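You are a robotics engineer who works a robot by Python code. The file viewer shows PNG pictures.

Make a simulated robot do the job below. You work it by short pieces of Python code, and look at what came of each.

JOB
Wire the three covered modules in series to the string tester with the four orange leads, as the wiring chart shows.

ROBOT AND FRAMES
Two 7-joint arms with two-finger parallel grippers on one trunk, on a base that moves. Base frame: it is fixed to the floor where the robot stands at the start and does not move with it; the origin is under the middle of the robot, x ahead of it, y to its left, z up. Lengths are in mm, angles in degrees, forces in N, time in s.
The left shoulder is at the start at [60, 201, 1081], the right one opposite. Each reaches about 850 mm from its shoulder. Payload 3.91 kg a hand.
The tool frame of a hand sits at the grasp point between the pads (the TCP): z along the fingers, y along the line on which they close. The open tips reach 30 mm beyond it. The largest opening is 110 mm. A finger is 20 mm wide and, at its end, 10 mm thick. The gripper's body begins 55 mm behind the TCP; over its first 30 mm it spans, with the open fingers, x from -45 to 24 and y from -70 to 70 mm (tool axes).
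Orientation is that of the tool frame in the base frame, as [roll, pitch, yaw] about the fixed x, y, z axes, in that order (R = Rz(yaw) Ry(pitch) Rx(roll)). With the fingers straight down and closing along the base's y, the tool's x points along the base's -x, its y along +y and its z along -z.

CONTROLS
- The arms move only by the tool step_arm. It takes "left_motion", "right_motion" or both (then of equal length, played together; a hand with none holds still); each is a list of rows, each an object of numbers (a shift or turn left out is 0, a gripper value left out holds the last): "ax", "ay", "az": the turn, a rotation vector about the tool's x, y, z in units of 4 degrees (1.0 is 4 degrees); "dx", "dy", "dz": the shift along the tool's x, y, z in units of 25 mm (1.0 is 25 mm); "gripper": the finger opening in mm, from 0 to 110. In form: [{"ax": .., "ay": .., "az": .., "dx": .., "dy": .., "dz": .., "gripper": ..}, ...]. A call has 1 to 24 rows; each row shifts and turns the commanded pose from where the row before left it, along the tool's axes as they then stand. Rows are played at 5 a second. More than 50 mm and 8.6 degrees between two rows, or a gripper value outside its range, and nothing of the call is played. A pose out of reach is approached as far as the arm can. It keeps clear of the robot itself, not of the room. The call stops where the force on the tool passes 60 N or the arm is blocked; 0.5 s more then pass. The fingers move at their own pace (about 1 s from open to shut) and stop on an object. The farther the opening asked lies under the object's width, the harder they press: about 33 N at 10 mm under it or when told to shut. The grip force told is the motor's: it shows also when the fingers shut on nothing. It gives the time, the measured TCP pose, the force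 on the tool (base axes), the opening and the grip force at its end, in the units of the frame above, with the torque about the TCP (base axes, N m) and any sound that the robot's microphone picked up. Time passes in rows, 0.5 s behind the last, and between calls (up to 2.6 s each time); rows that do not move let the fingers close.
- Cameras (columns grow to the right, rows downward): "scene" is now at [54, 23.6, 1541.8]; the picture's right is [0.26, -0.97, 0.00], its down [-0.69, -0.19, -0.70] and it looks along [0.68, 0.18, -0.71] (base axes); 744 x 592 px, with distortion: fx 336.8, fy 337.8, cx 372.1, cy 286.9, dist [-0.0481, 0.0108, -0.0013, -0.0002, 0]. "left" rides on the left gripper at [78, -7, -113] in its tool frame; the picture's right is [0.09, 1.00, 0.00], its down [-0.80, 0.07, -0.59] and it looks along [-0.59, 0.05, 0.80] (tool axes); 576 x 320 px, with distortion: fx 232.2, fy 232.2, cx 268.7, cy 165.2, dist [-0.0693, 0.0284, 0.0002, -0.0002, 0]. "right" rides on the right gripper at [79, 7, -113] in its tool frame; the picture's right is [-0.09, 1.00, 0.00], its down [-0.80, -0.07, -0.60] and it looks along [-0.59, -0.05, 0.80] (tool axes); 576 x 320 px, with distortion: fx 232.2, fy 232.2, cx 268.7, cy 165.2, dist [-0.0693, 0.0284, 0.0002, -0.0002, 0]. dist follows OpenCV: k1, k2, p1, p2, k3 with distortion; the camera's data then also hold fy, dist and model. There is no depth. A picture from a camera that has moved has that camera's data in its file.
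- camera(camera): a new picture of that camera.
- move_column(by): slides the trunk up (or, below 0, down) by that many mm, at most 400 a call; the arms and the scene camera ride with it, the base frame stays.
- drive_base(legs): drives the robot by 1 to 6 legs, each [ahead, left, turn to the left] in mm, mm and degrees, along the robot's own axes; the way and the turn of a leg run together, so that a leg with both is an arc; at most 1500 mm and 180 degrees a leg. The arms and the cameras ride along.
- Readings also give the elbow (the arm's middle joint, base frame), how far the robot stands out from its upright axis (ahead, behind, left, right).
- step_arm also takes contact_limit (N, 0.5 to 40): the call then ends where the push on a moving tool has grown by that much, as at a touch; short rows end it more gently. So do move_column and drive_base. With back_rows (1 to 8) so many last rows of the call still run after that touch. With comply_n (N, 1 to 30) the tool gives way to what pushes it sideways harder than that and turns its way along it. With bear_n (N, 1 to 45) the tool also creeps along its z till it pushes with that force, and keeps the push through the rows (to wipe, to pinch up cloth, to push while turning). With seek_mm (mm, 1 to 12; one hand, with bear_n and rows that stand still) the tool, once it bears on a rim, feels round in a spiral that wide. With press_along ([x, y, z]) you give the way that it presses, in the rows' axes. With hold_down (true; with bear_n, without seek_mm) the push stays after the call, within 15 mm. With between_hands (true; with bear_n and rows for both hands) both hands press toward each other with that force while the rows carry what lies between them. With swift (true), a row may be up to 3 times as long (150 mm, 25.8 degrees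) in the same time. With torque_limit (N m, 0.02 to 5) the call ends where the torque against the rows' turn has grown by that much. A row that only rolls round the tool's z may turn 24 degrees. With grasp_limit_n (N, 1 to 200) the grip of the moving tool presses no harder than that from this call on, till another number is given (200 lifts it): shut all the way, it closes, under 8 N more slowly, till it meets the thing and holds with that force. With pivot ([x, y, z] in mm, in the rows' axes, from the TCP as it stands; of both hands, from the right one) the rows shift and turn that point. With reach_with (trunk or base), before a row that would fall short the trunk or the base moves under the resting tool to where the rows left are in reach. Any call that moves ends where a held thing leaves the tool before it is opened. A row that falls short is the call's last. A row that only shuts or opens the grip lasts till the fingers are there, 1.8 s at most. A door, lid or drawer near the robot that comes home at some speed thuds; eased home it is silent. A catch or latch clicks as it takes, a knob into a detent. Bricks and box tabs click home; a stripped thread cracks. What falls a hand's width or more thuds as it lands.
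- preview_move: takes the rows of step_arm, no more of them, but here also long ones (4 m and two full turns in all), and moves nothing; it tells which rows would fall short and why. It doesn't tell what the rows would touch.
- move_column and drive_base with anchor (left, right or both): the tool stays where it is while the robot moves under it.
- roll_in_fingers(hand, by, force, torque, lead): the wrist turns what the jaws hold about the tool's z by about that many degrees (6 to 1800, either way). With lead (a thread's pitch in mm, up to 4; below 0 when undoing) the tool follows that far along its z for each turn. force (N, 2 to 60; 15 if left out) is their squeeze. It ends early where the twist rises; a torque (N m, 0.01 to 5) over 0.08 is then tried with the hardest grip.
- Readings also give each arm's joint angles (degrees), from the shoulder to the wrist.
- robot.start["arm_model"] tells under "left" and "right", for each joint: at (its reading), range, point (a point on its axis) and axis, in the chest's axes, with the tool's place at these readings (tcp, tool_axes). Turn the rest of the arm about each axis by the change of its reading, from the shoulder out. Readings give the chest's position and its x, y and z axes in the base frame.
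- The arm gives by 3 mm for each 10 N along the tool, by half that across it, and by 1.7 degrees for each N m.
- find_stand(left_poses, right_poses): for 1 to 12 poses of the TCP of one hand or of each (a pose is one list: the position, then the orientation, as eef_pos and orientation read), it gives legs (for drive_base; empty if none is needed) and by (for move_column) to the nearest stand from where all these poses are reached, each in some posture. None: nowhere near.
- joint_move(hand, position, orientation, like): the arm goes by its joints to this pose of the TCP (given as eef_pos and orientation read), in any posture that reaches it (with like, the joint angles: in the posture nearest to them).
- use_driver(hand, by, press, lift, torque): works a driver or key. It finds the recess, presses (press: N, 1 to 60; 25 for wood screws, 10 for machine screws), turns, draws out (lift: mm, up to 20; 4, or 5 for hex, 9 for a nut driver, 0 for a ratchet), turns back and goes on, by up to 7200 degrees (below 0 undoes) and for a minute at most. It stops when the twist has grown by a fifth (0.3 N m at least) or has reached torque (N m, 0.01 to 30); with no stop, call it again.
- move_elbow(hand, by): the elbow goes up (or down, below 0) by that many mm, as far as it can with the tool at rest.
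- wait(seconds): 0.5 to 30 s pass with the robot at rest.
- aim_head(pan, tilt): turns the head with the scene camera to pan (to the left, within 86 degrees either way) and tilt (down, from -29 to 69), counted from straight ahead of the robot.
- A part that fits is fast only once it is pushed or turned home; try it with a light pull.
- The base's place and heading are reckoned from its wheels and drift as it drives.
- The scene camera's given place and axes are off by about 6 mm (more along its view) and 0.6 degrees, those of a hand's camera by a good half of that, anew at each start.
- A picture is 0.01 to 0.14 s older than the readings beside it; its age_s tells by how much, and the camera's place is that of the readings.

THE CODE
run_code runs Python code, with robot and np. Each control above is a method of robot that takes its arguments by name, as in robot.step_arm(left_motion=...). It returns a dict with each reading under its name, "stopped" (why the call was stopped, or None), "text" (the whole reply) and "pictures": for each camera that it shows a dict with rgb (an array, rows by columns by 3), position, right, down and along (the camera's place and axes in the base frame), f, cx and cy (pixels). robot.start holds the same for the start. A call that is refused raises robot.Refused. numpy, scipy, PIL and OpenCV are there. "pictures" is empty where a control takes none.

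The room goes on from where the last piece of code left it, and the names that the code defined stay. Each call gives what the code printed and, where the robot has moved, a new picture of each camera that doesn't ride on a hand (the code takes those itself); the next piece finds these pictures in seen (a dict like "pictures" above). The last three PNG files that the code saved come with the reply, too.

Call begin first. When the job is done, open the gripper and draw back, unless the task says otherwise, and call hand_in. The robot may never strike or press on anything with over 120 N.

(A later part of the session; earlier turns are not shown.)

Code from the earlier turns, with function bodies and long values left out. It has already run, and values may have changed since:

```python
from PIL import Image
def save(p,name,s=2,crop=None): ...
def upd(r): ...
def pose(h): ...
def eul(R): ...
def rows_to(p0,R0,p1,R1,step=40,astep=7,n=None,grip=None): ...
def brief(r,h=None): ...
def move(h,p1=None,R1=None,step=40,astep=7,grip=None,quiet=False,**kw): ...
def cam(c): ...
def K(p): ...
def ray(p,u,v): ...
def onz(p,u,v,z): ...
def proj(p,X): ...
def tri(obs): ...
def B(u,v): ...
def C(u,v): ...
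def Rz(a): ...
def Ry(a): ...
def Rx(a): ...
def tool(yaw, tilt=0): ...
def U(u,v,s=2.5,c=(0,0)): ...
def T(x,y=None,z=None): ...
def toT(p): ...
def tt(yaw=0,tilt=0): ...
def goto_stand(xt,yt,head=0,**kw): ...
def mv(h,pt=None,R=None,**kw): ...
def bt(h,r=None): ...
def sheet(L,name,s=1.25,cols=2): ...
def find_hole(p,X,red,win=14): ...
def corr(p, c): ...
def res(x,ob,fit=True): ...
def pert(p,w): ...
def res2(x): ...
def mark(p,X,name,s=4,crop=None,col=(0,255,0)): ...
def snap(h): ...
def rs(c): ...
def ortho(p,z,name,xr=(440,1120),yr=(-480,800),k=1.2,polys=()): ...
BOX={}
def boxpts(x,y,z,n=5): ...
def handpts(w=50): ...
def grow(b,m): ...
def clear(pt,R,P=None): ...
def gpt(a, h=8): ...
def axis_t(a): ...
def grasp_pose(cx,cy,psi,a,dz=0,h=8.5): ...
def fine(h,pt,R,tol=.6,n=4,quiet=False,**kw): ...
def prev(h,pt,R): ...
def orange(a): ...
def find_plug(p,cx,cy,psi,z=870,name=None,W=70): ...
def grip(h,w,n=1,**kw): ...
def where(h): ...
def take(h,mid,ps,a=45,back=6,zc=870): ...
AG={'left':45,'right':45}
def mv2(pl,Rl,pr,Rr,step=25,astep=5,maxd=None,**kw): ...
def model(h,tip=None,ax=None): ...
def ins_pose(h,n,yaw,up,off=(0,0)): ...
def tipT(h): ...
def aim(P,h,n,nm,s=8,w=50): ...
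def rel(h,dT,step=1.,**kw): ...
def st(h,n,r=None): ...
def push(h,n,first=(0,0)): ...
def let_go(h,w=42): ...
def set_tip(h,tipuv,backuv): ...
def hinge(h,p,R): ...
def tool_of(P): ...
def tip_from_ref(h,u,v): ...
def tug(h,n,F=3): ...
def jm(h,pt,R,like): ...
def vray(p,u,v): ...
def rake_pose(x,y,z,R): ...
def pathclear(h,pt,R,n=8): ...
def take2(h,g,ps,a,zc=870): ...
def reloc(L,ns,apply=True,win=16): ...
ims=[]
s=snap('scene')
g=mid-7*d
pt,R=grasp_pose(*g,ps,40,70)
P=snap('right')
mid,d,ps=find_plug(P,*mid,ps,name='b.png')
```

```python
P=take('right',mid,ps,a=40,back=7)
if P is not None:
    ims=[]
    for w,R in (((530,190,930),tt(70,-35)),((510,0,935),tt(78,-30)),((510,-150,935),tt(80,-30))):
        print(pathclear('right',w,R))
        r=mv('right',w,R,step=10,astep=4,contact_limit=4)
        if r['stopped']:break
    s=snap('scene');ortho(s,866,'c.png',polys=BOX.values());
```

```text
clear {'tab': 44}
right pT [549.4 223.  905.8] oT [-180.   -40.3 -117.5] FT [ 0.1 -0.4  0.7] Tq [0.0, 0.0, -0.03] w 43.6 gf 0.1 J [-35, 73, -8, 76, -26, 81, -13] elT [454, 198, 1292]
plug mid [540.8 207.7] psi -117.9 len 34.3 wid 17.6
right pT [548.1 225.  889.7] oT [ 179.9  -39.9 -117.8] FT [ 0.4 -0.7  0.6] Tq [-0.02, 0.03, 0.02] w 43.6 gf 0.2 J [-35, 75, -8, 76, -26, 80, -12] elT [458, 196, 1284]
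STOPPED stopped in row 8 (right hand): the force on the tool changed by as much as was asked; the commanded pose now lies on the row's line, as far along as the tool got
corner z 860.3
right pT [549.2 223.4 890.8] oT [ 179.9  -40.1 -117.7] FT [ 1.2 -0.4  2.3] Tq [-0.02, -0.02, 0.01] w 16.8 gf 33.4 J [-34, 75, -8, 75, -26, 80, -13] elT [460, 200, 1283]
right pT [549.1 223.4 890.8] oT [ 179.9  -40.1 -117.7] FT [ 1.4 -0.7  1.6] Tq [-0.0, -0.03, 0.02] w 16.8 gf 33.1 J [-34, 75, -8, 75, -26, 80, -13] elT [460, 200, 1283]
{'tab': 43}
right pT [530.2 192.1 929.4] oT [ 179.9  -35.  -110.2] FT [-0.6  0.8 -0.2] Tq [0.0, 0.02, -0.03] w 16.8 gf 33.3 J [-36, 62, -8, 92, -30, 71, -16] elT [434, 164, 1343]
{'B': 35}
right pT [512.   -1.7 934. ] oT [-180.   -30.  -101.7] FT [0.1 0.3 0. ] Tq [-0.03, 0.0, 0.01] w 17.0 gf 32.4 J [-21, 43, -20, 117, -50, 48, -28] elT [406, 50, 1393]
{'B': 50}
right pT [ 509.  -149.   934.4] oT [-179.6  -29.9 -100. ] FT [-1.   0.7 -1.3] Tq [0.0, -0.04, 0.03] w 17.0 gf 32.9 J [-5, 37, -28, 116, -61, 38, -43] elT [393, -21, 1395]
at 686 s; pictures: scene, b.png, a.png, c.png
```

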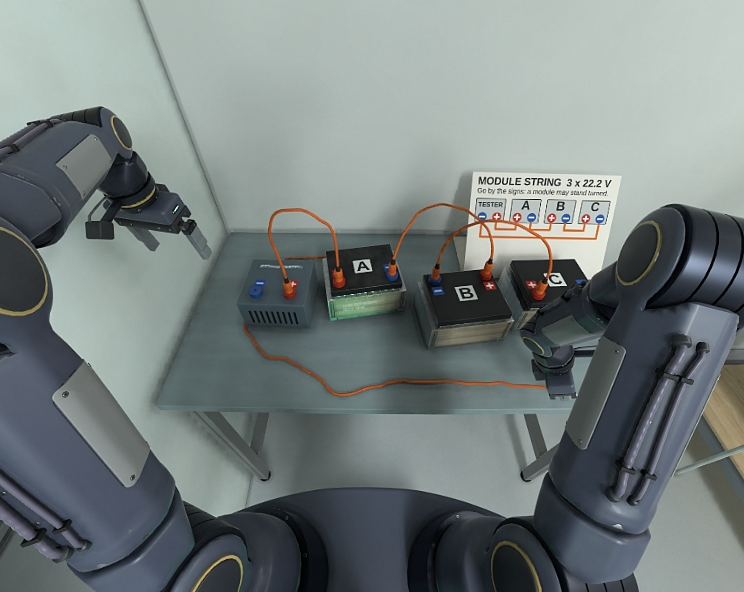

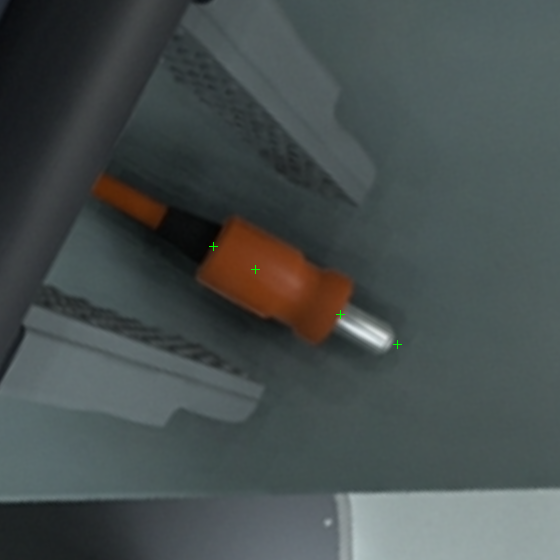

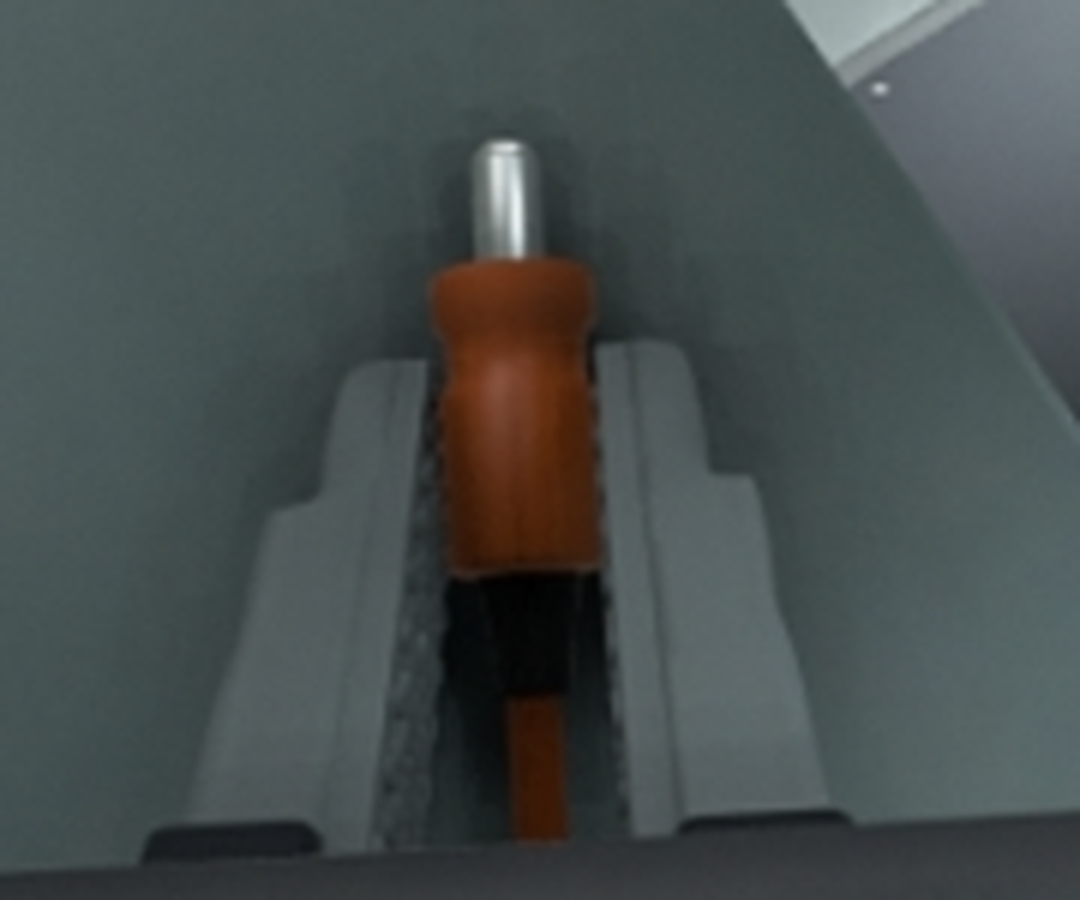

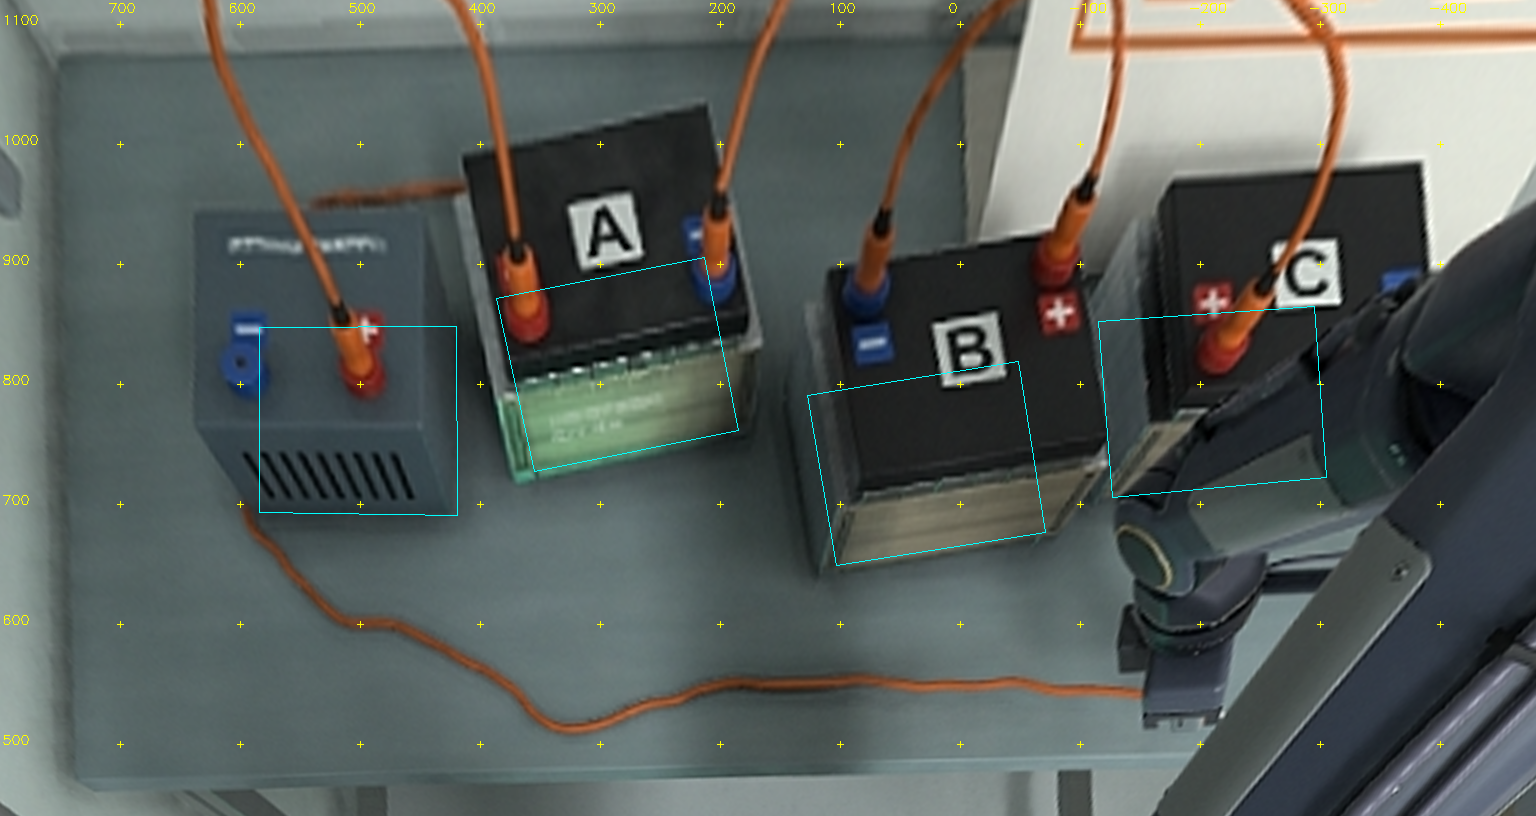

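```python
set_tip('right',(505,137),(526,575))
r=mv('left',(760,650,1150),tt(-10,0),step=25)
L=[snap('left')]
for w,R in (((540,-280,935),tt(85,-30)),((560,-420,935),tt(88,-30))):
    print(pathclear('right',w,R))
    r=mv('right',w,R,step=8,astep=4,contact_limit=4);L.append(snap('left'))
    if r['stopped']:break
s=snap('scene');ortho(s,866,'c.png',polys=BOX.values());sheet(L,'a.png',1.4)
```

```text
right tip [25.9  1.  49.4] back [-13.6   0.2  16.1] len 51.7 ang 40.1
left pT [ 760.9  650.4 1149.6] oT [-179.9   -0.1  170. ] FT [ 0.6 -0.5 -0.2] Tq [-0.01, 0.0, 0.0] w 100.1 gf 0.0 J [5, 58, -33, 18, 9, 101, -30] elT [471, 544, 1298]
{}
right pT [ 541.1 -280.2  934.7] oT [-180.   -29.7  -95.6] FT [ 0.3  0.7 -0.3] Tq [0.02, 0.01, 0.0] w 17.0 gf 32.6 J [15, 38, -25, 99, -57, 34, -69] elT [394, -89, 1369]
{}
right pT [ 560.6 -419.9  934.6] oT [-179.9  -30.3  -91.5] FT [-0.1  0.9 -0.4] Tq [0.01, -0.02, 0.0] w 17.0 gf 32.6 J [36, 44, -14, 74, -47, 36, -99] elT [382, -162, 1316]
at 699 s; pictures: scene, c.png, a.png
```

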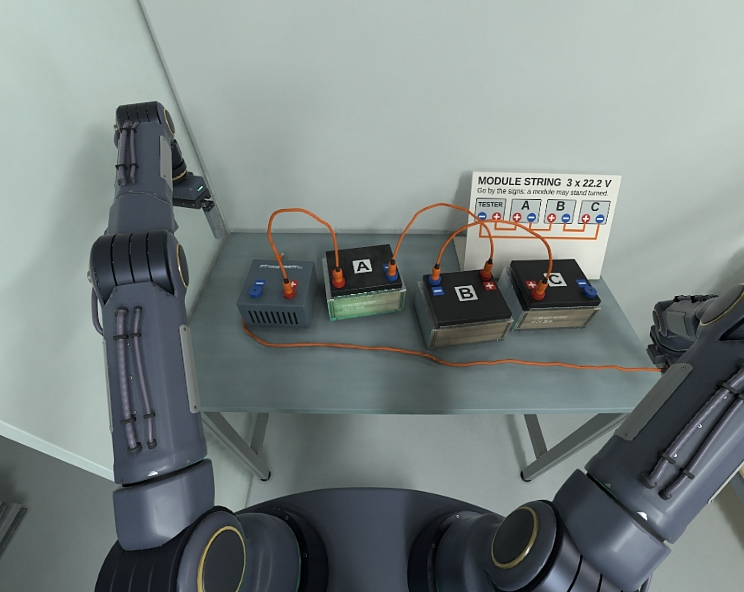

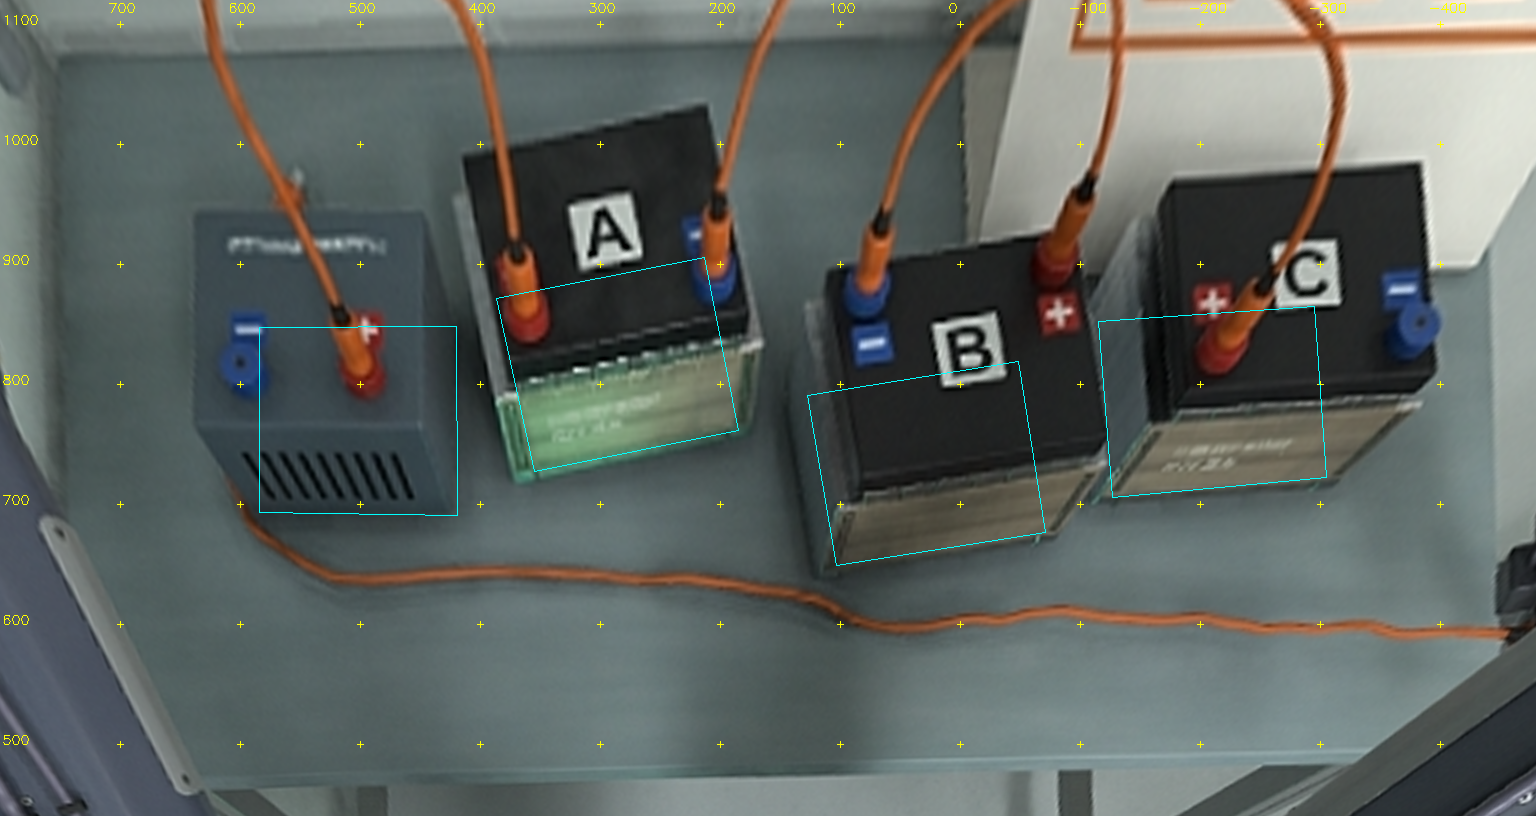

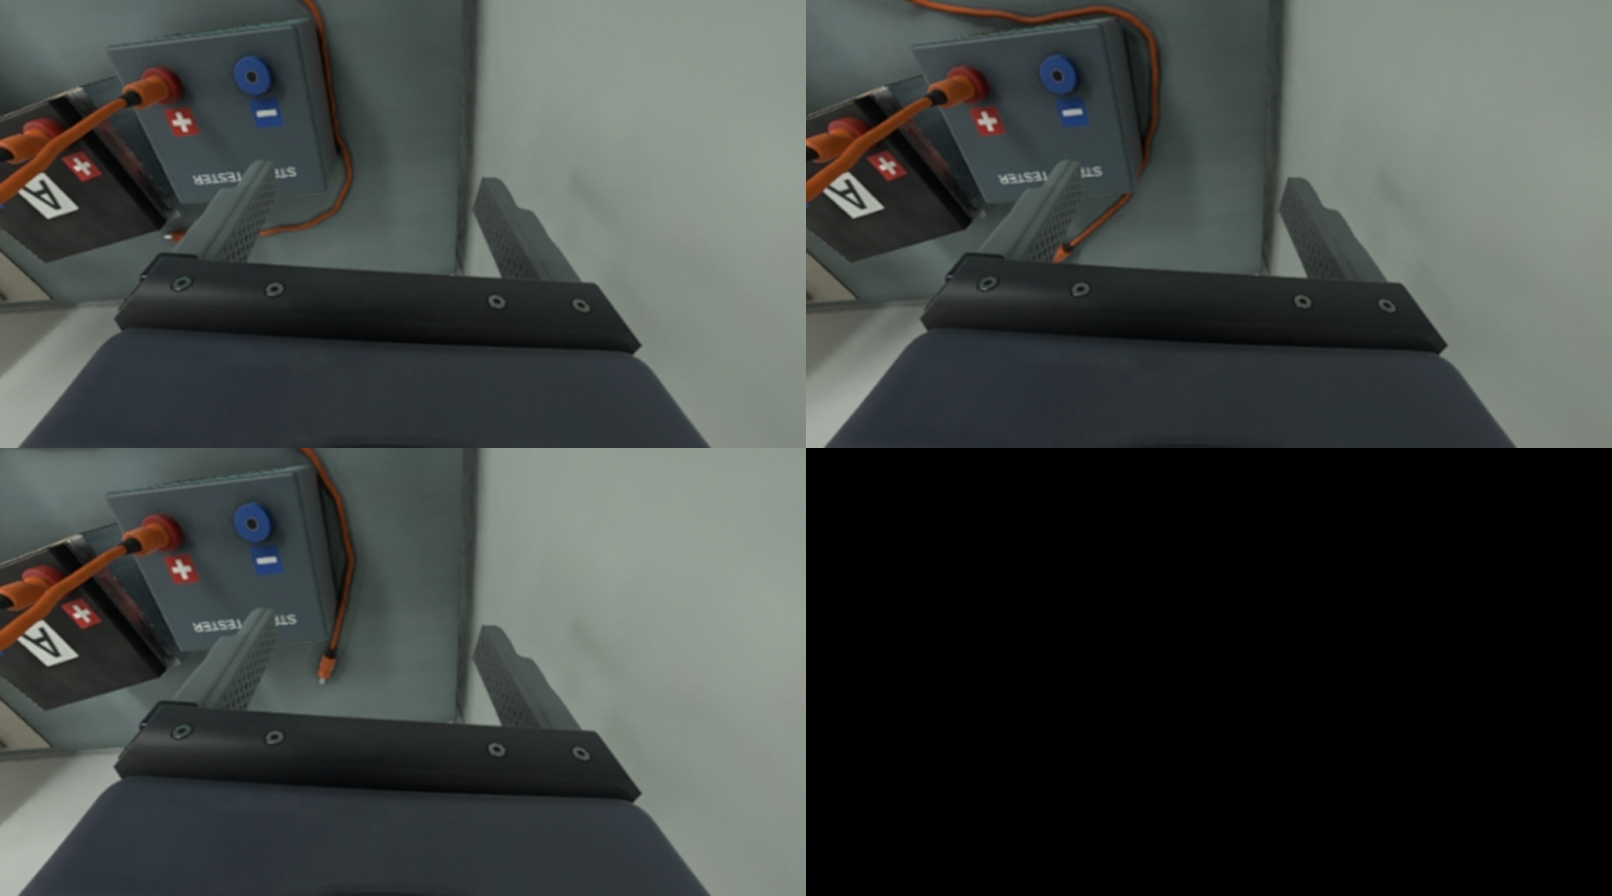

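```python
r=mv('left',(600,590,1180),tt(-10,0),step=30,grip=40)
r=mv('left',(570,400,1120),tt(-60,0),step=30)
R=tt(-92,0);print(clear((640,290,891),R),pathclear('left',(638,290,960),R))
r=mv('left',(638,290,960),R,step=25);fine('left',(638,290,960),R,tol=1.5,n=2)
P=snap('left');mark(P,[T(640,290,863)],'a.png',2.5);ortho(P,863,'b.png',xr=(560,720),yr=(200,420),k=5);
```

```text
left pT [ 599.6  588.1 1179.4] oT [180.    0.  170.1] FT [0.3 1.  0.3] Tq [-0.0, -0.01, 0.01] w 39.6 gf 0.1 J [-24, 22, -41, 80, -5, 78, -24] elT [300, 514, 1450]
left pT [ 569.1  401.6 1119.1] oT [-179.8   -0.1  119.9] FT [ 0.4 -0.8  0.2] Tq [-0.01, 0.0, -0.03] w 39.6 gf 0.1 J [-38, 24, -26, 98, -10, 66, -44] elT [294, 484, 1456]
{'T': 45, 'A': 16} {'A': 46}
left pT [637.6 290.5 960.5] oT [180.   -0.5  88.1] FT [0.6 0.1 0.6] Tq [-0.02, 0.01, 0.0] w 39.6 gf 0.1 J [-30, 54, -14, 85, -10, 49, -65] elT [426, 396, 1371]
left pT [637.5 290.  959.5] oT [180.    0.   88.2] FT [ 0.  -1.  -0.5] Tq [-0.01, -0.01, -0.04] w 39.6 gf 0.1 J [-30, 54, -14, 85, -10, 49, -65] elT [425, 397, 1369]
at 708 s; pictures: scene, a.png, b.png
```

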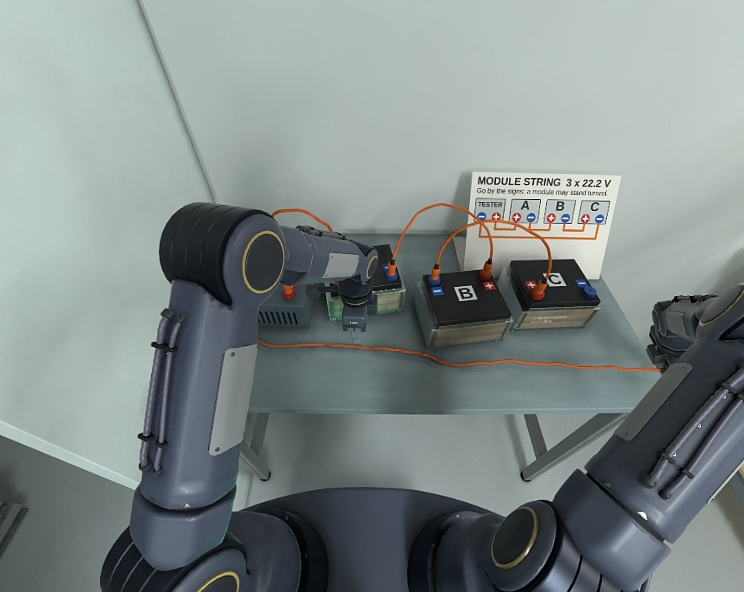

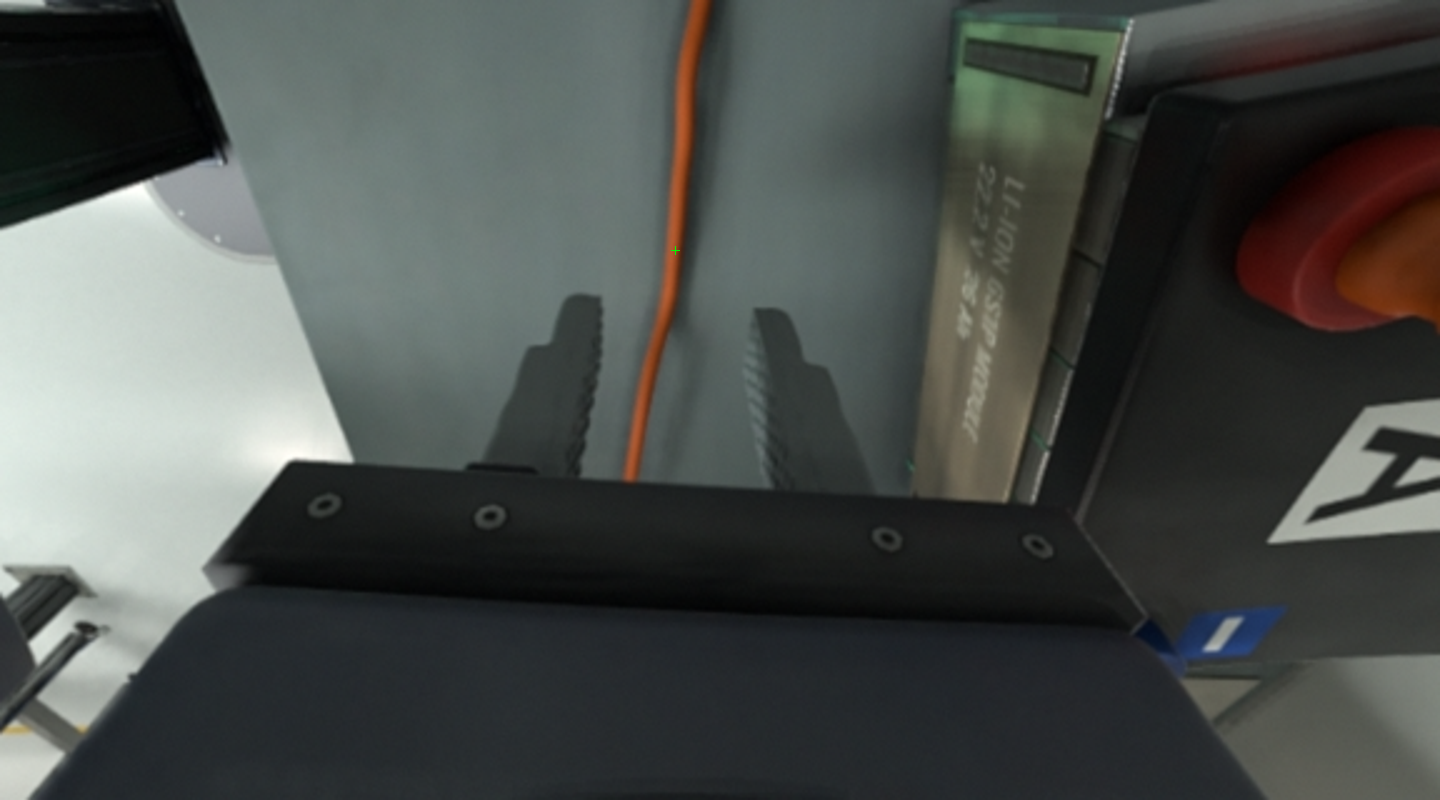

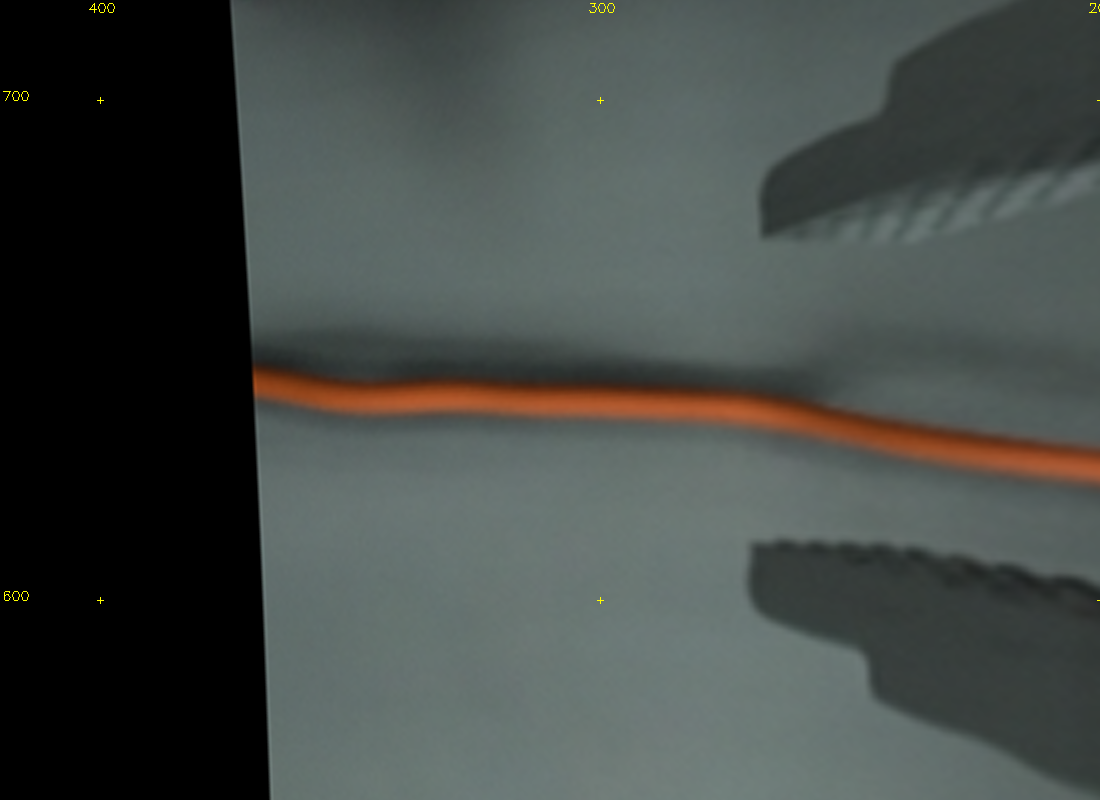

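```python
r=mv('left',(639,290,900),R,step=12,contact_limit=5)
r=rel('left',(0,0,-14),step=1,contact_limit=3);bt('left')
r=rel('left',(0,0,.7));grip('left',0);r=upd(robot.wait(seconds=.5));bt('left')
r=rel('left',(0,0,20),step=10,contact_limit=5)
Pa=snap('left')
r=mv('left',(520,240,915),tt(-115,0),step=8,astep=4,contact_limit=4)
Pb=snap('left')
r=mv('right',(590,-380,1010),tt(70,-5),step=15,astep=4,contact_limit=4)
r=mv('left',(500,100,915),tt(-110,0),step=8,astep=4,contact_limit=4)
Pc=snap('left');sheet([Pa,Pb,Pc],'a.png',1.3)
s=snap('scene');ortho(s,866,'c.png',polys=BOX.values());
```

```text
left pT [639.8 291.3 897.3] oT [-179.9   -0.1   88.2] FT [0.9 0.5 0.6] Tq [0.03, 0.01, -0.01] w 39.6 gf 0.1 J [-27, 61, -14, 85, -10, 42, -65] elT [450, 386, 1338]
left pT [640.8 290.4 890. ] oT [-180.    -0.1   88.2] FT [ 0.2 -0.1 -0.3] Tq [0.04, 0.02, -0.01] w 39.6 gf 0.1 J [-27, 62, -14, 85, -10, 41, -65] elT [454, 384, 1331]
STOPPED stopped in row 12 (left hand): the force on the tool changed by as much as was asked; the commanded pose now lies on the row's line, as far along as the tool got
left pT [639.8 289.6 890.9] oT [179.9   0.5  87.8] FT [0.2 0.4 1.7] Tq [0.01, 0.04, 0.0] w 5.1 gf 32.7 J [-26, 62, -13, 85, -10, 41, -65] elT [454, 386, 1332]
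left pT [639.8 289.7 890.8] oT [179.9   0.5  87.8] FT [-0.3  0.6  0. ] Tq [-0.02, 0.01, 0.01] w 5.1 gf 32.9 J [-26, 62, -13, 85, -10, 41, -65] elT [454, 386, 1332]
left pT [519.7 242.  916.3] oT [-179.7   -0.3   65. ] FT [ 0.2  0.1 -0.5] Tq [-0.02, 0.01, 0.04] w 5.1 gf 33.0 J [-38, 54, -9, 105, -18, 34, -67] elT [401, 368, 1382]
right pT [ 589.3 -381.  1009.2] oT [-179.9   -4.9 -110.2] FT [-0.6 -0.2 -0.3] Tq [-0.0, -0.01, 0.0] w 17.0 gf 32.7 J [43, 43, 1, 53, -21, 69, -107] elT [363, -177, 1319]
left pT [501.   98.  914.3] oT [179.6  -0.2  69.6] FT [-0.4  0.9 -0.4] Tq [-0.03, 0.0, -0.01] w 5.1 gf 32.8 J [-52, 66, -7, 87, -11, 42, -54] elT [379, 275, 1352]
at 733 s; pictures: scene, a.png, c.png
```

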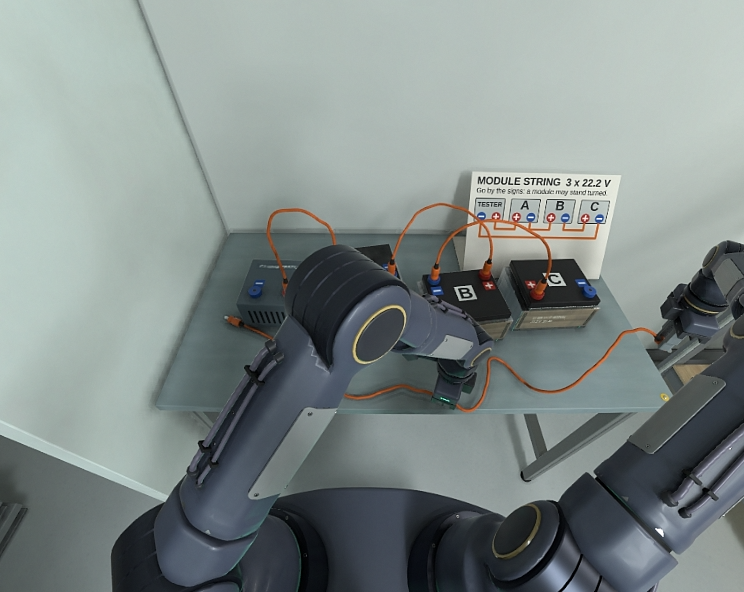

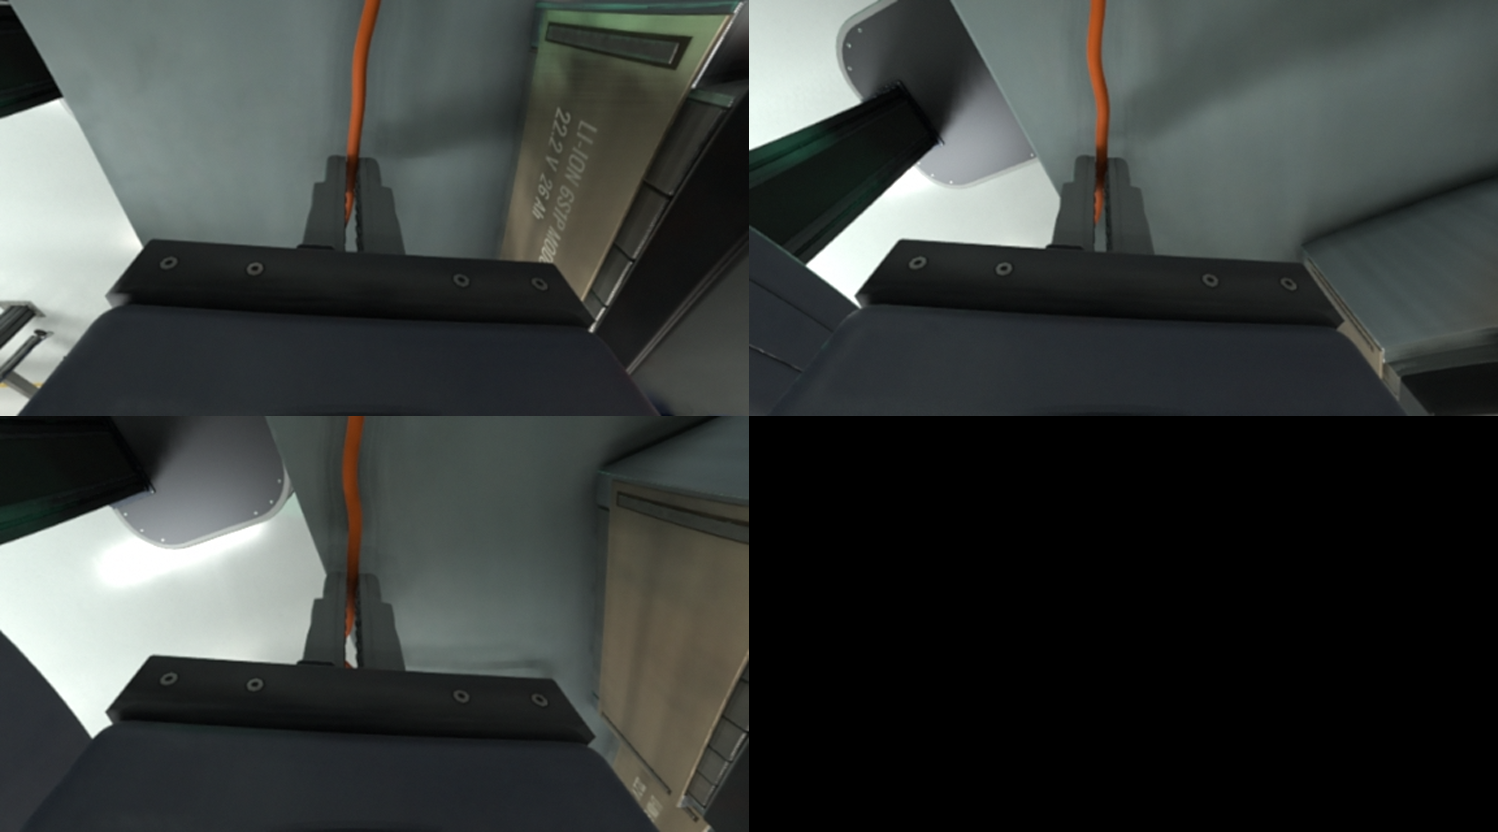

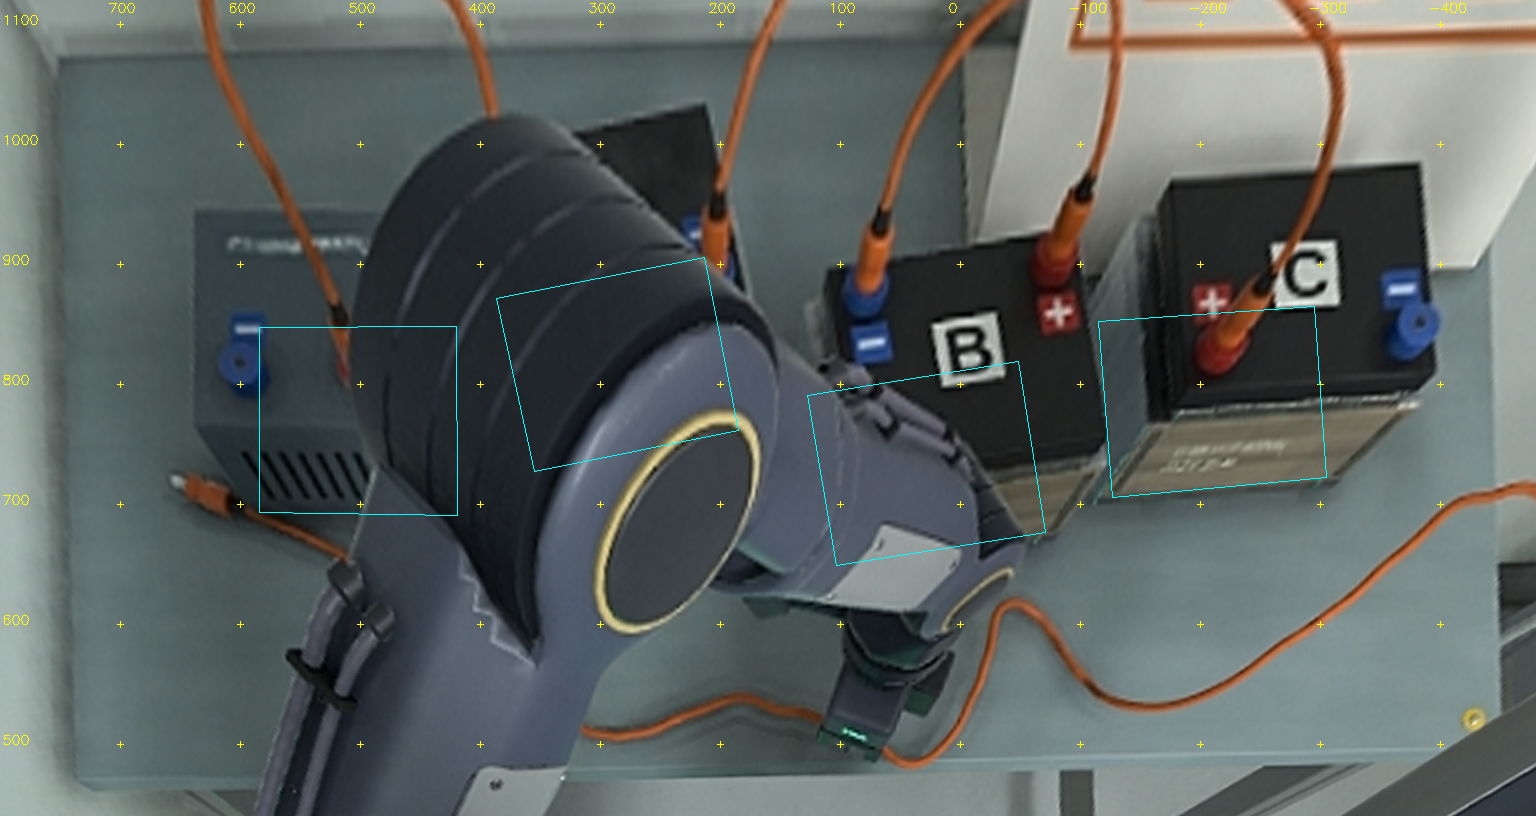

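```python
r=mv('right',(560,-400,1110),tt(60,5),step=15,astep=4,contact_limit=4)
print(pathclear('left',(505,-40,915),tt(-105,0)))
r=mv('left',(505,-40,915),tt(-105,0),step=8,astep=4,contact_limit=4)
s=snap('scene');ortho(s,866,'c.png',polys=BOX.values());
```

```text
right pT [ 560.5 -399.8 1108.7] oT [-180.     4.7 -119.7] FT [ 0.5 -0.6 -0.4] Tq [-0.04, -0.02, 0.01] w 17.0 gf 32.9 J [48, 38, 4, 39, -12, 89, -107] elT [334, -187, 1332]
{}
left pT [504.9 -39.4 915.3] oT [-179.9    0.2   75.5] FT [-0.5 -0.   0.4] Tq [-0.02, 0.01, 0.01] w 5.1 gf 33.4 J [-58, 83, -4, 52, -8, 62, -44] elT [370, 205, 1268]
at 744 s; pictures: scene, c.png
```

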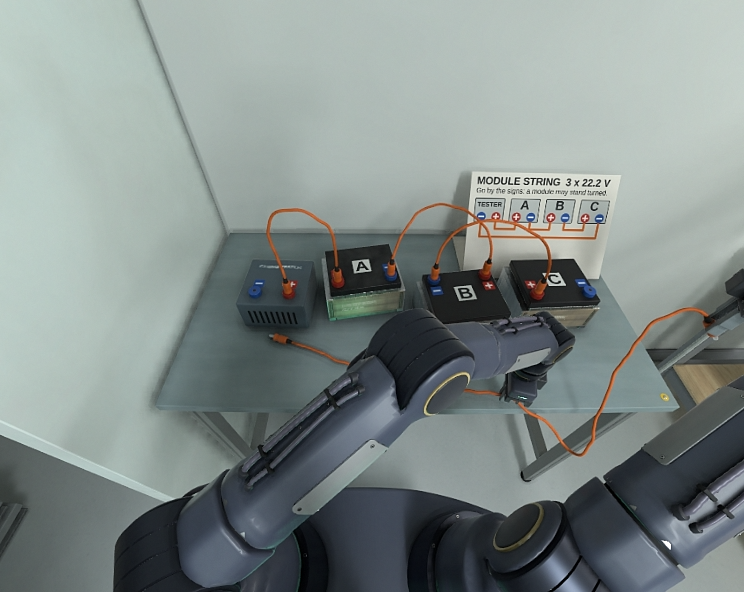

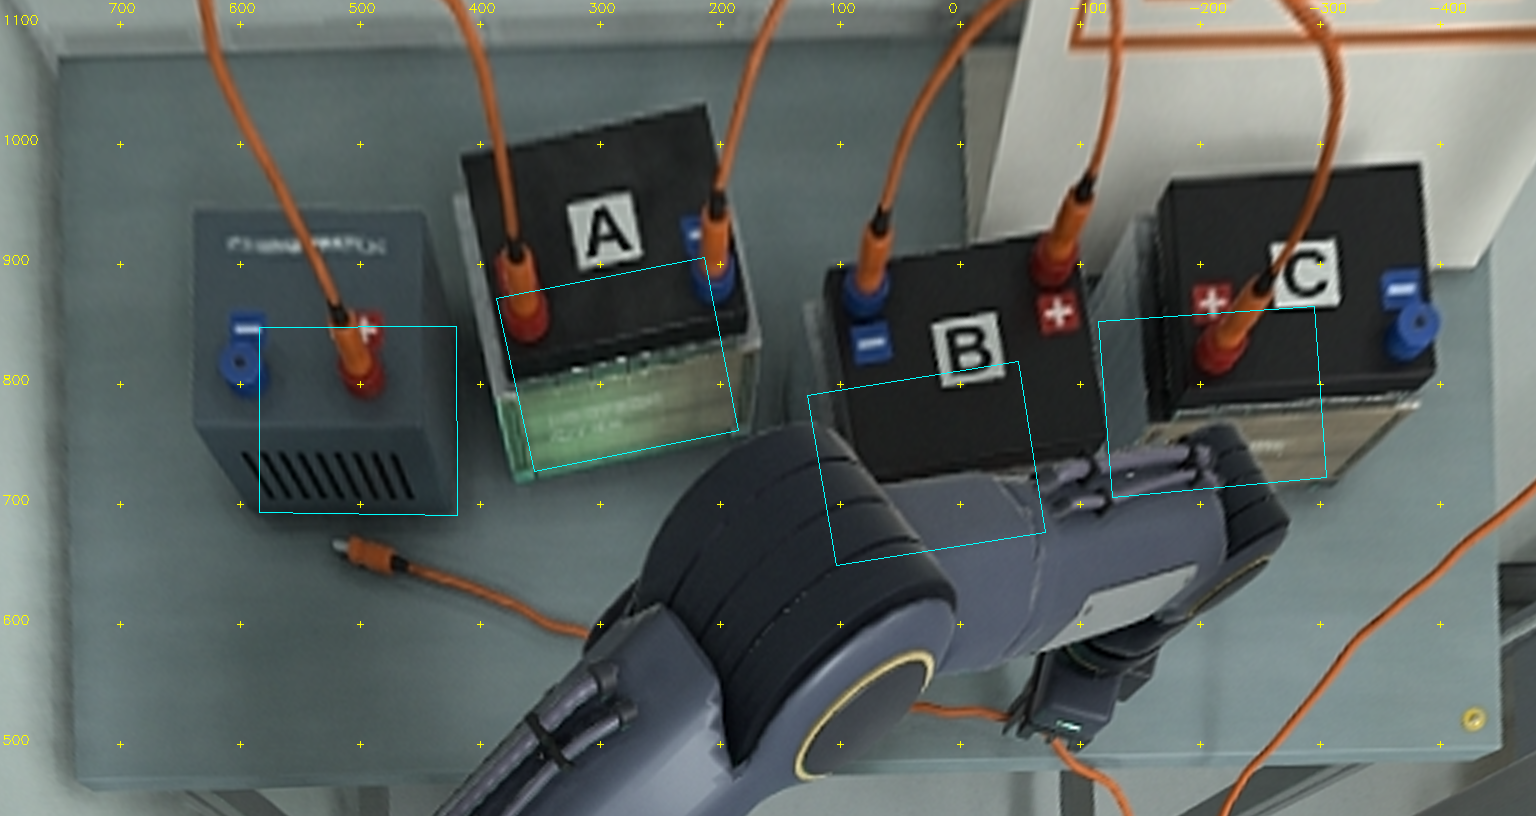

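```python
print(pathclear('left',(570,-35,905),tt(-80,0)))
r=mv2((570,-35,905),tt(-80,0),(650,-380,1110),tt(45,15),step=8,astep=3,contact_limit=4)
r=rel('left',(0,0,-11),step=2,contact_limit=3)
grip('left',36);upd(robot.wait(seconds=1))
P0=snap('left')
r=rel('left',(-10,0,110),step=15,contact_limit=5);bt('left')
r=mv('left',(560,300,1100),tt(-100,0),step=30)
s=snap('scene');ortho(s,866,'c.png',polys=BOX.values())
r=mv('left',(600,380,1000),tt(-105,0),step=30);upd(robot.wait(seconds=.5))
P=snap('left');sheet([P0,P],'a.png',1.4);ortho(P,864,'b.png',xr=(520,720),yr=(280,520),k=4);
```

```text
{'B': 23}
hinge dist [378.0, 378.0, 378.0, 379.0, 379.0, 381.0]
left pT [572.  -34.6 903.7] oT [-179.9   -0.3   99.9] FT [ 0.1  0.6 -0.6] Tq [-0.02, 0.01, 0.0] w 5.2 gf 33.0 J [-53, 92, -9, 35, -4, 70, -27] elT [395, 198, 1222]
right pT [ 649.9 -379.3 1112.1] oT [ 180.    14.9 -135.2] FT [ 0.3 -0.  -1.5] Tq [-0.05, 0.03, 0.0] w 17.0 gf 32.6 J [43, 59, 10, 2, -10, 105, -88] elT [407, -187, 1230]
left pT [570.1 -36.9 894.2] oT [179.7  -0.2  99.8] FT [-0.8 -0.1  0.4] Tq [0.0, 0.0, 0.0] w 35.9 gf 0.0 J [-53, 92, -9, 35, -4, 68, -27] elT [394, 196, 1215]
left pT [ 559.9  -33.6 1003.7] oT [179.7  -0.2  99.8] FT [ 0.3 -1.  -0.2] Tq [-0.01, 0.03, 0.01] w 35.9 gf 0.0 J [-56, 82, -10, 37, -3, 77, -27] elT [377, 213, 1276]
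left pT [ 561.   298.7 1099.4] oT [179.8   0.4  80.2] FT [0.6 0.1 0.5] Tq [0.04, 0.03, 0.01] w 35.9 gf 0.0 J [-37, 31, -11, 96, -13, 63, -66] elT [326, 457, 1445]
left pT [598.9 380.9 998.7] oT [-179.7   -0.1   74.7] FT [-0.3  0.1 -0.3] Tq [0.0, 0.02, -0.03] w 35.9 gf 0.1 J [-23, 39, -13, 99, -15, 48, -83] elT [383, 472, 1411]
at 763 s; pictures: scene, c.png, a.png, b.png
```

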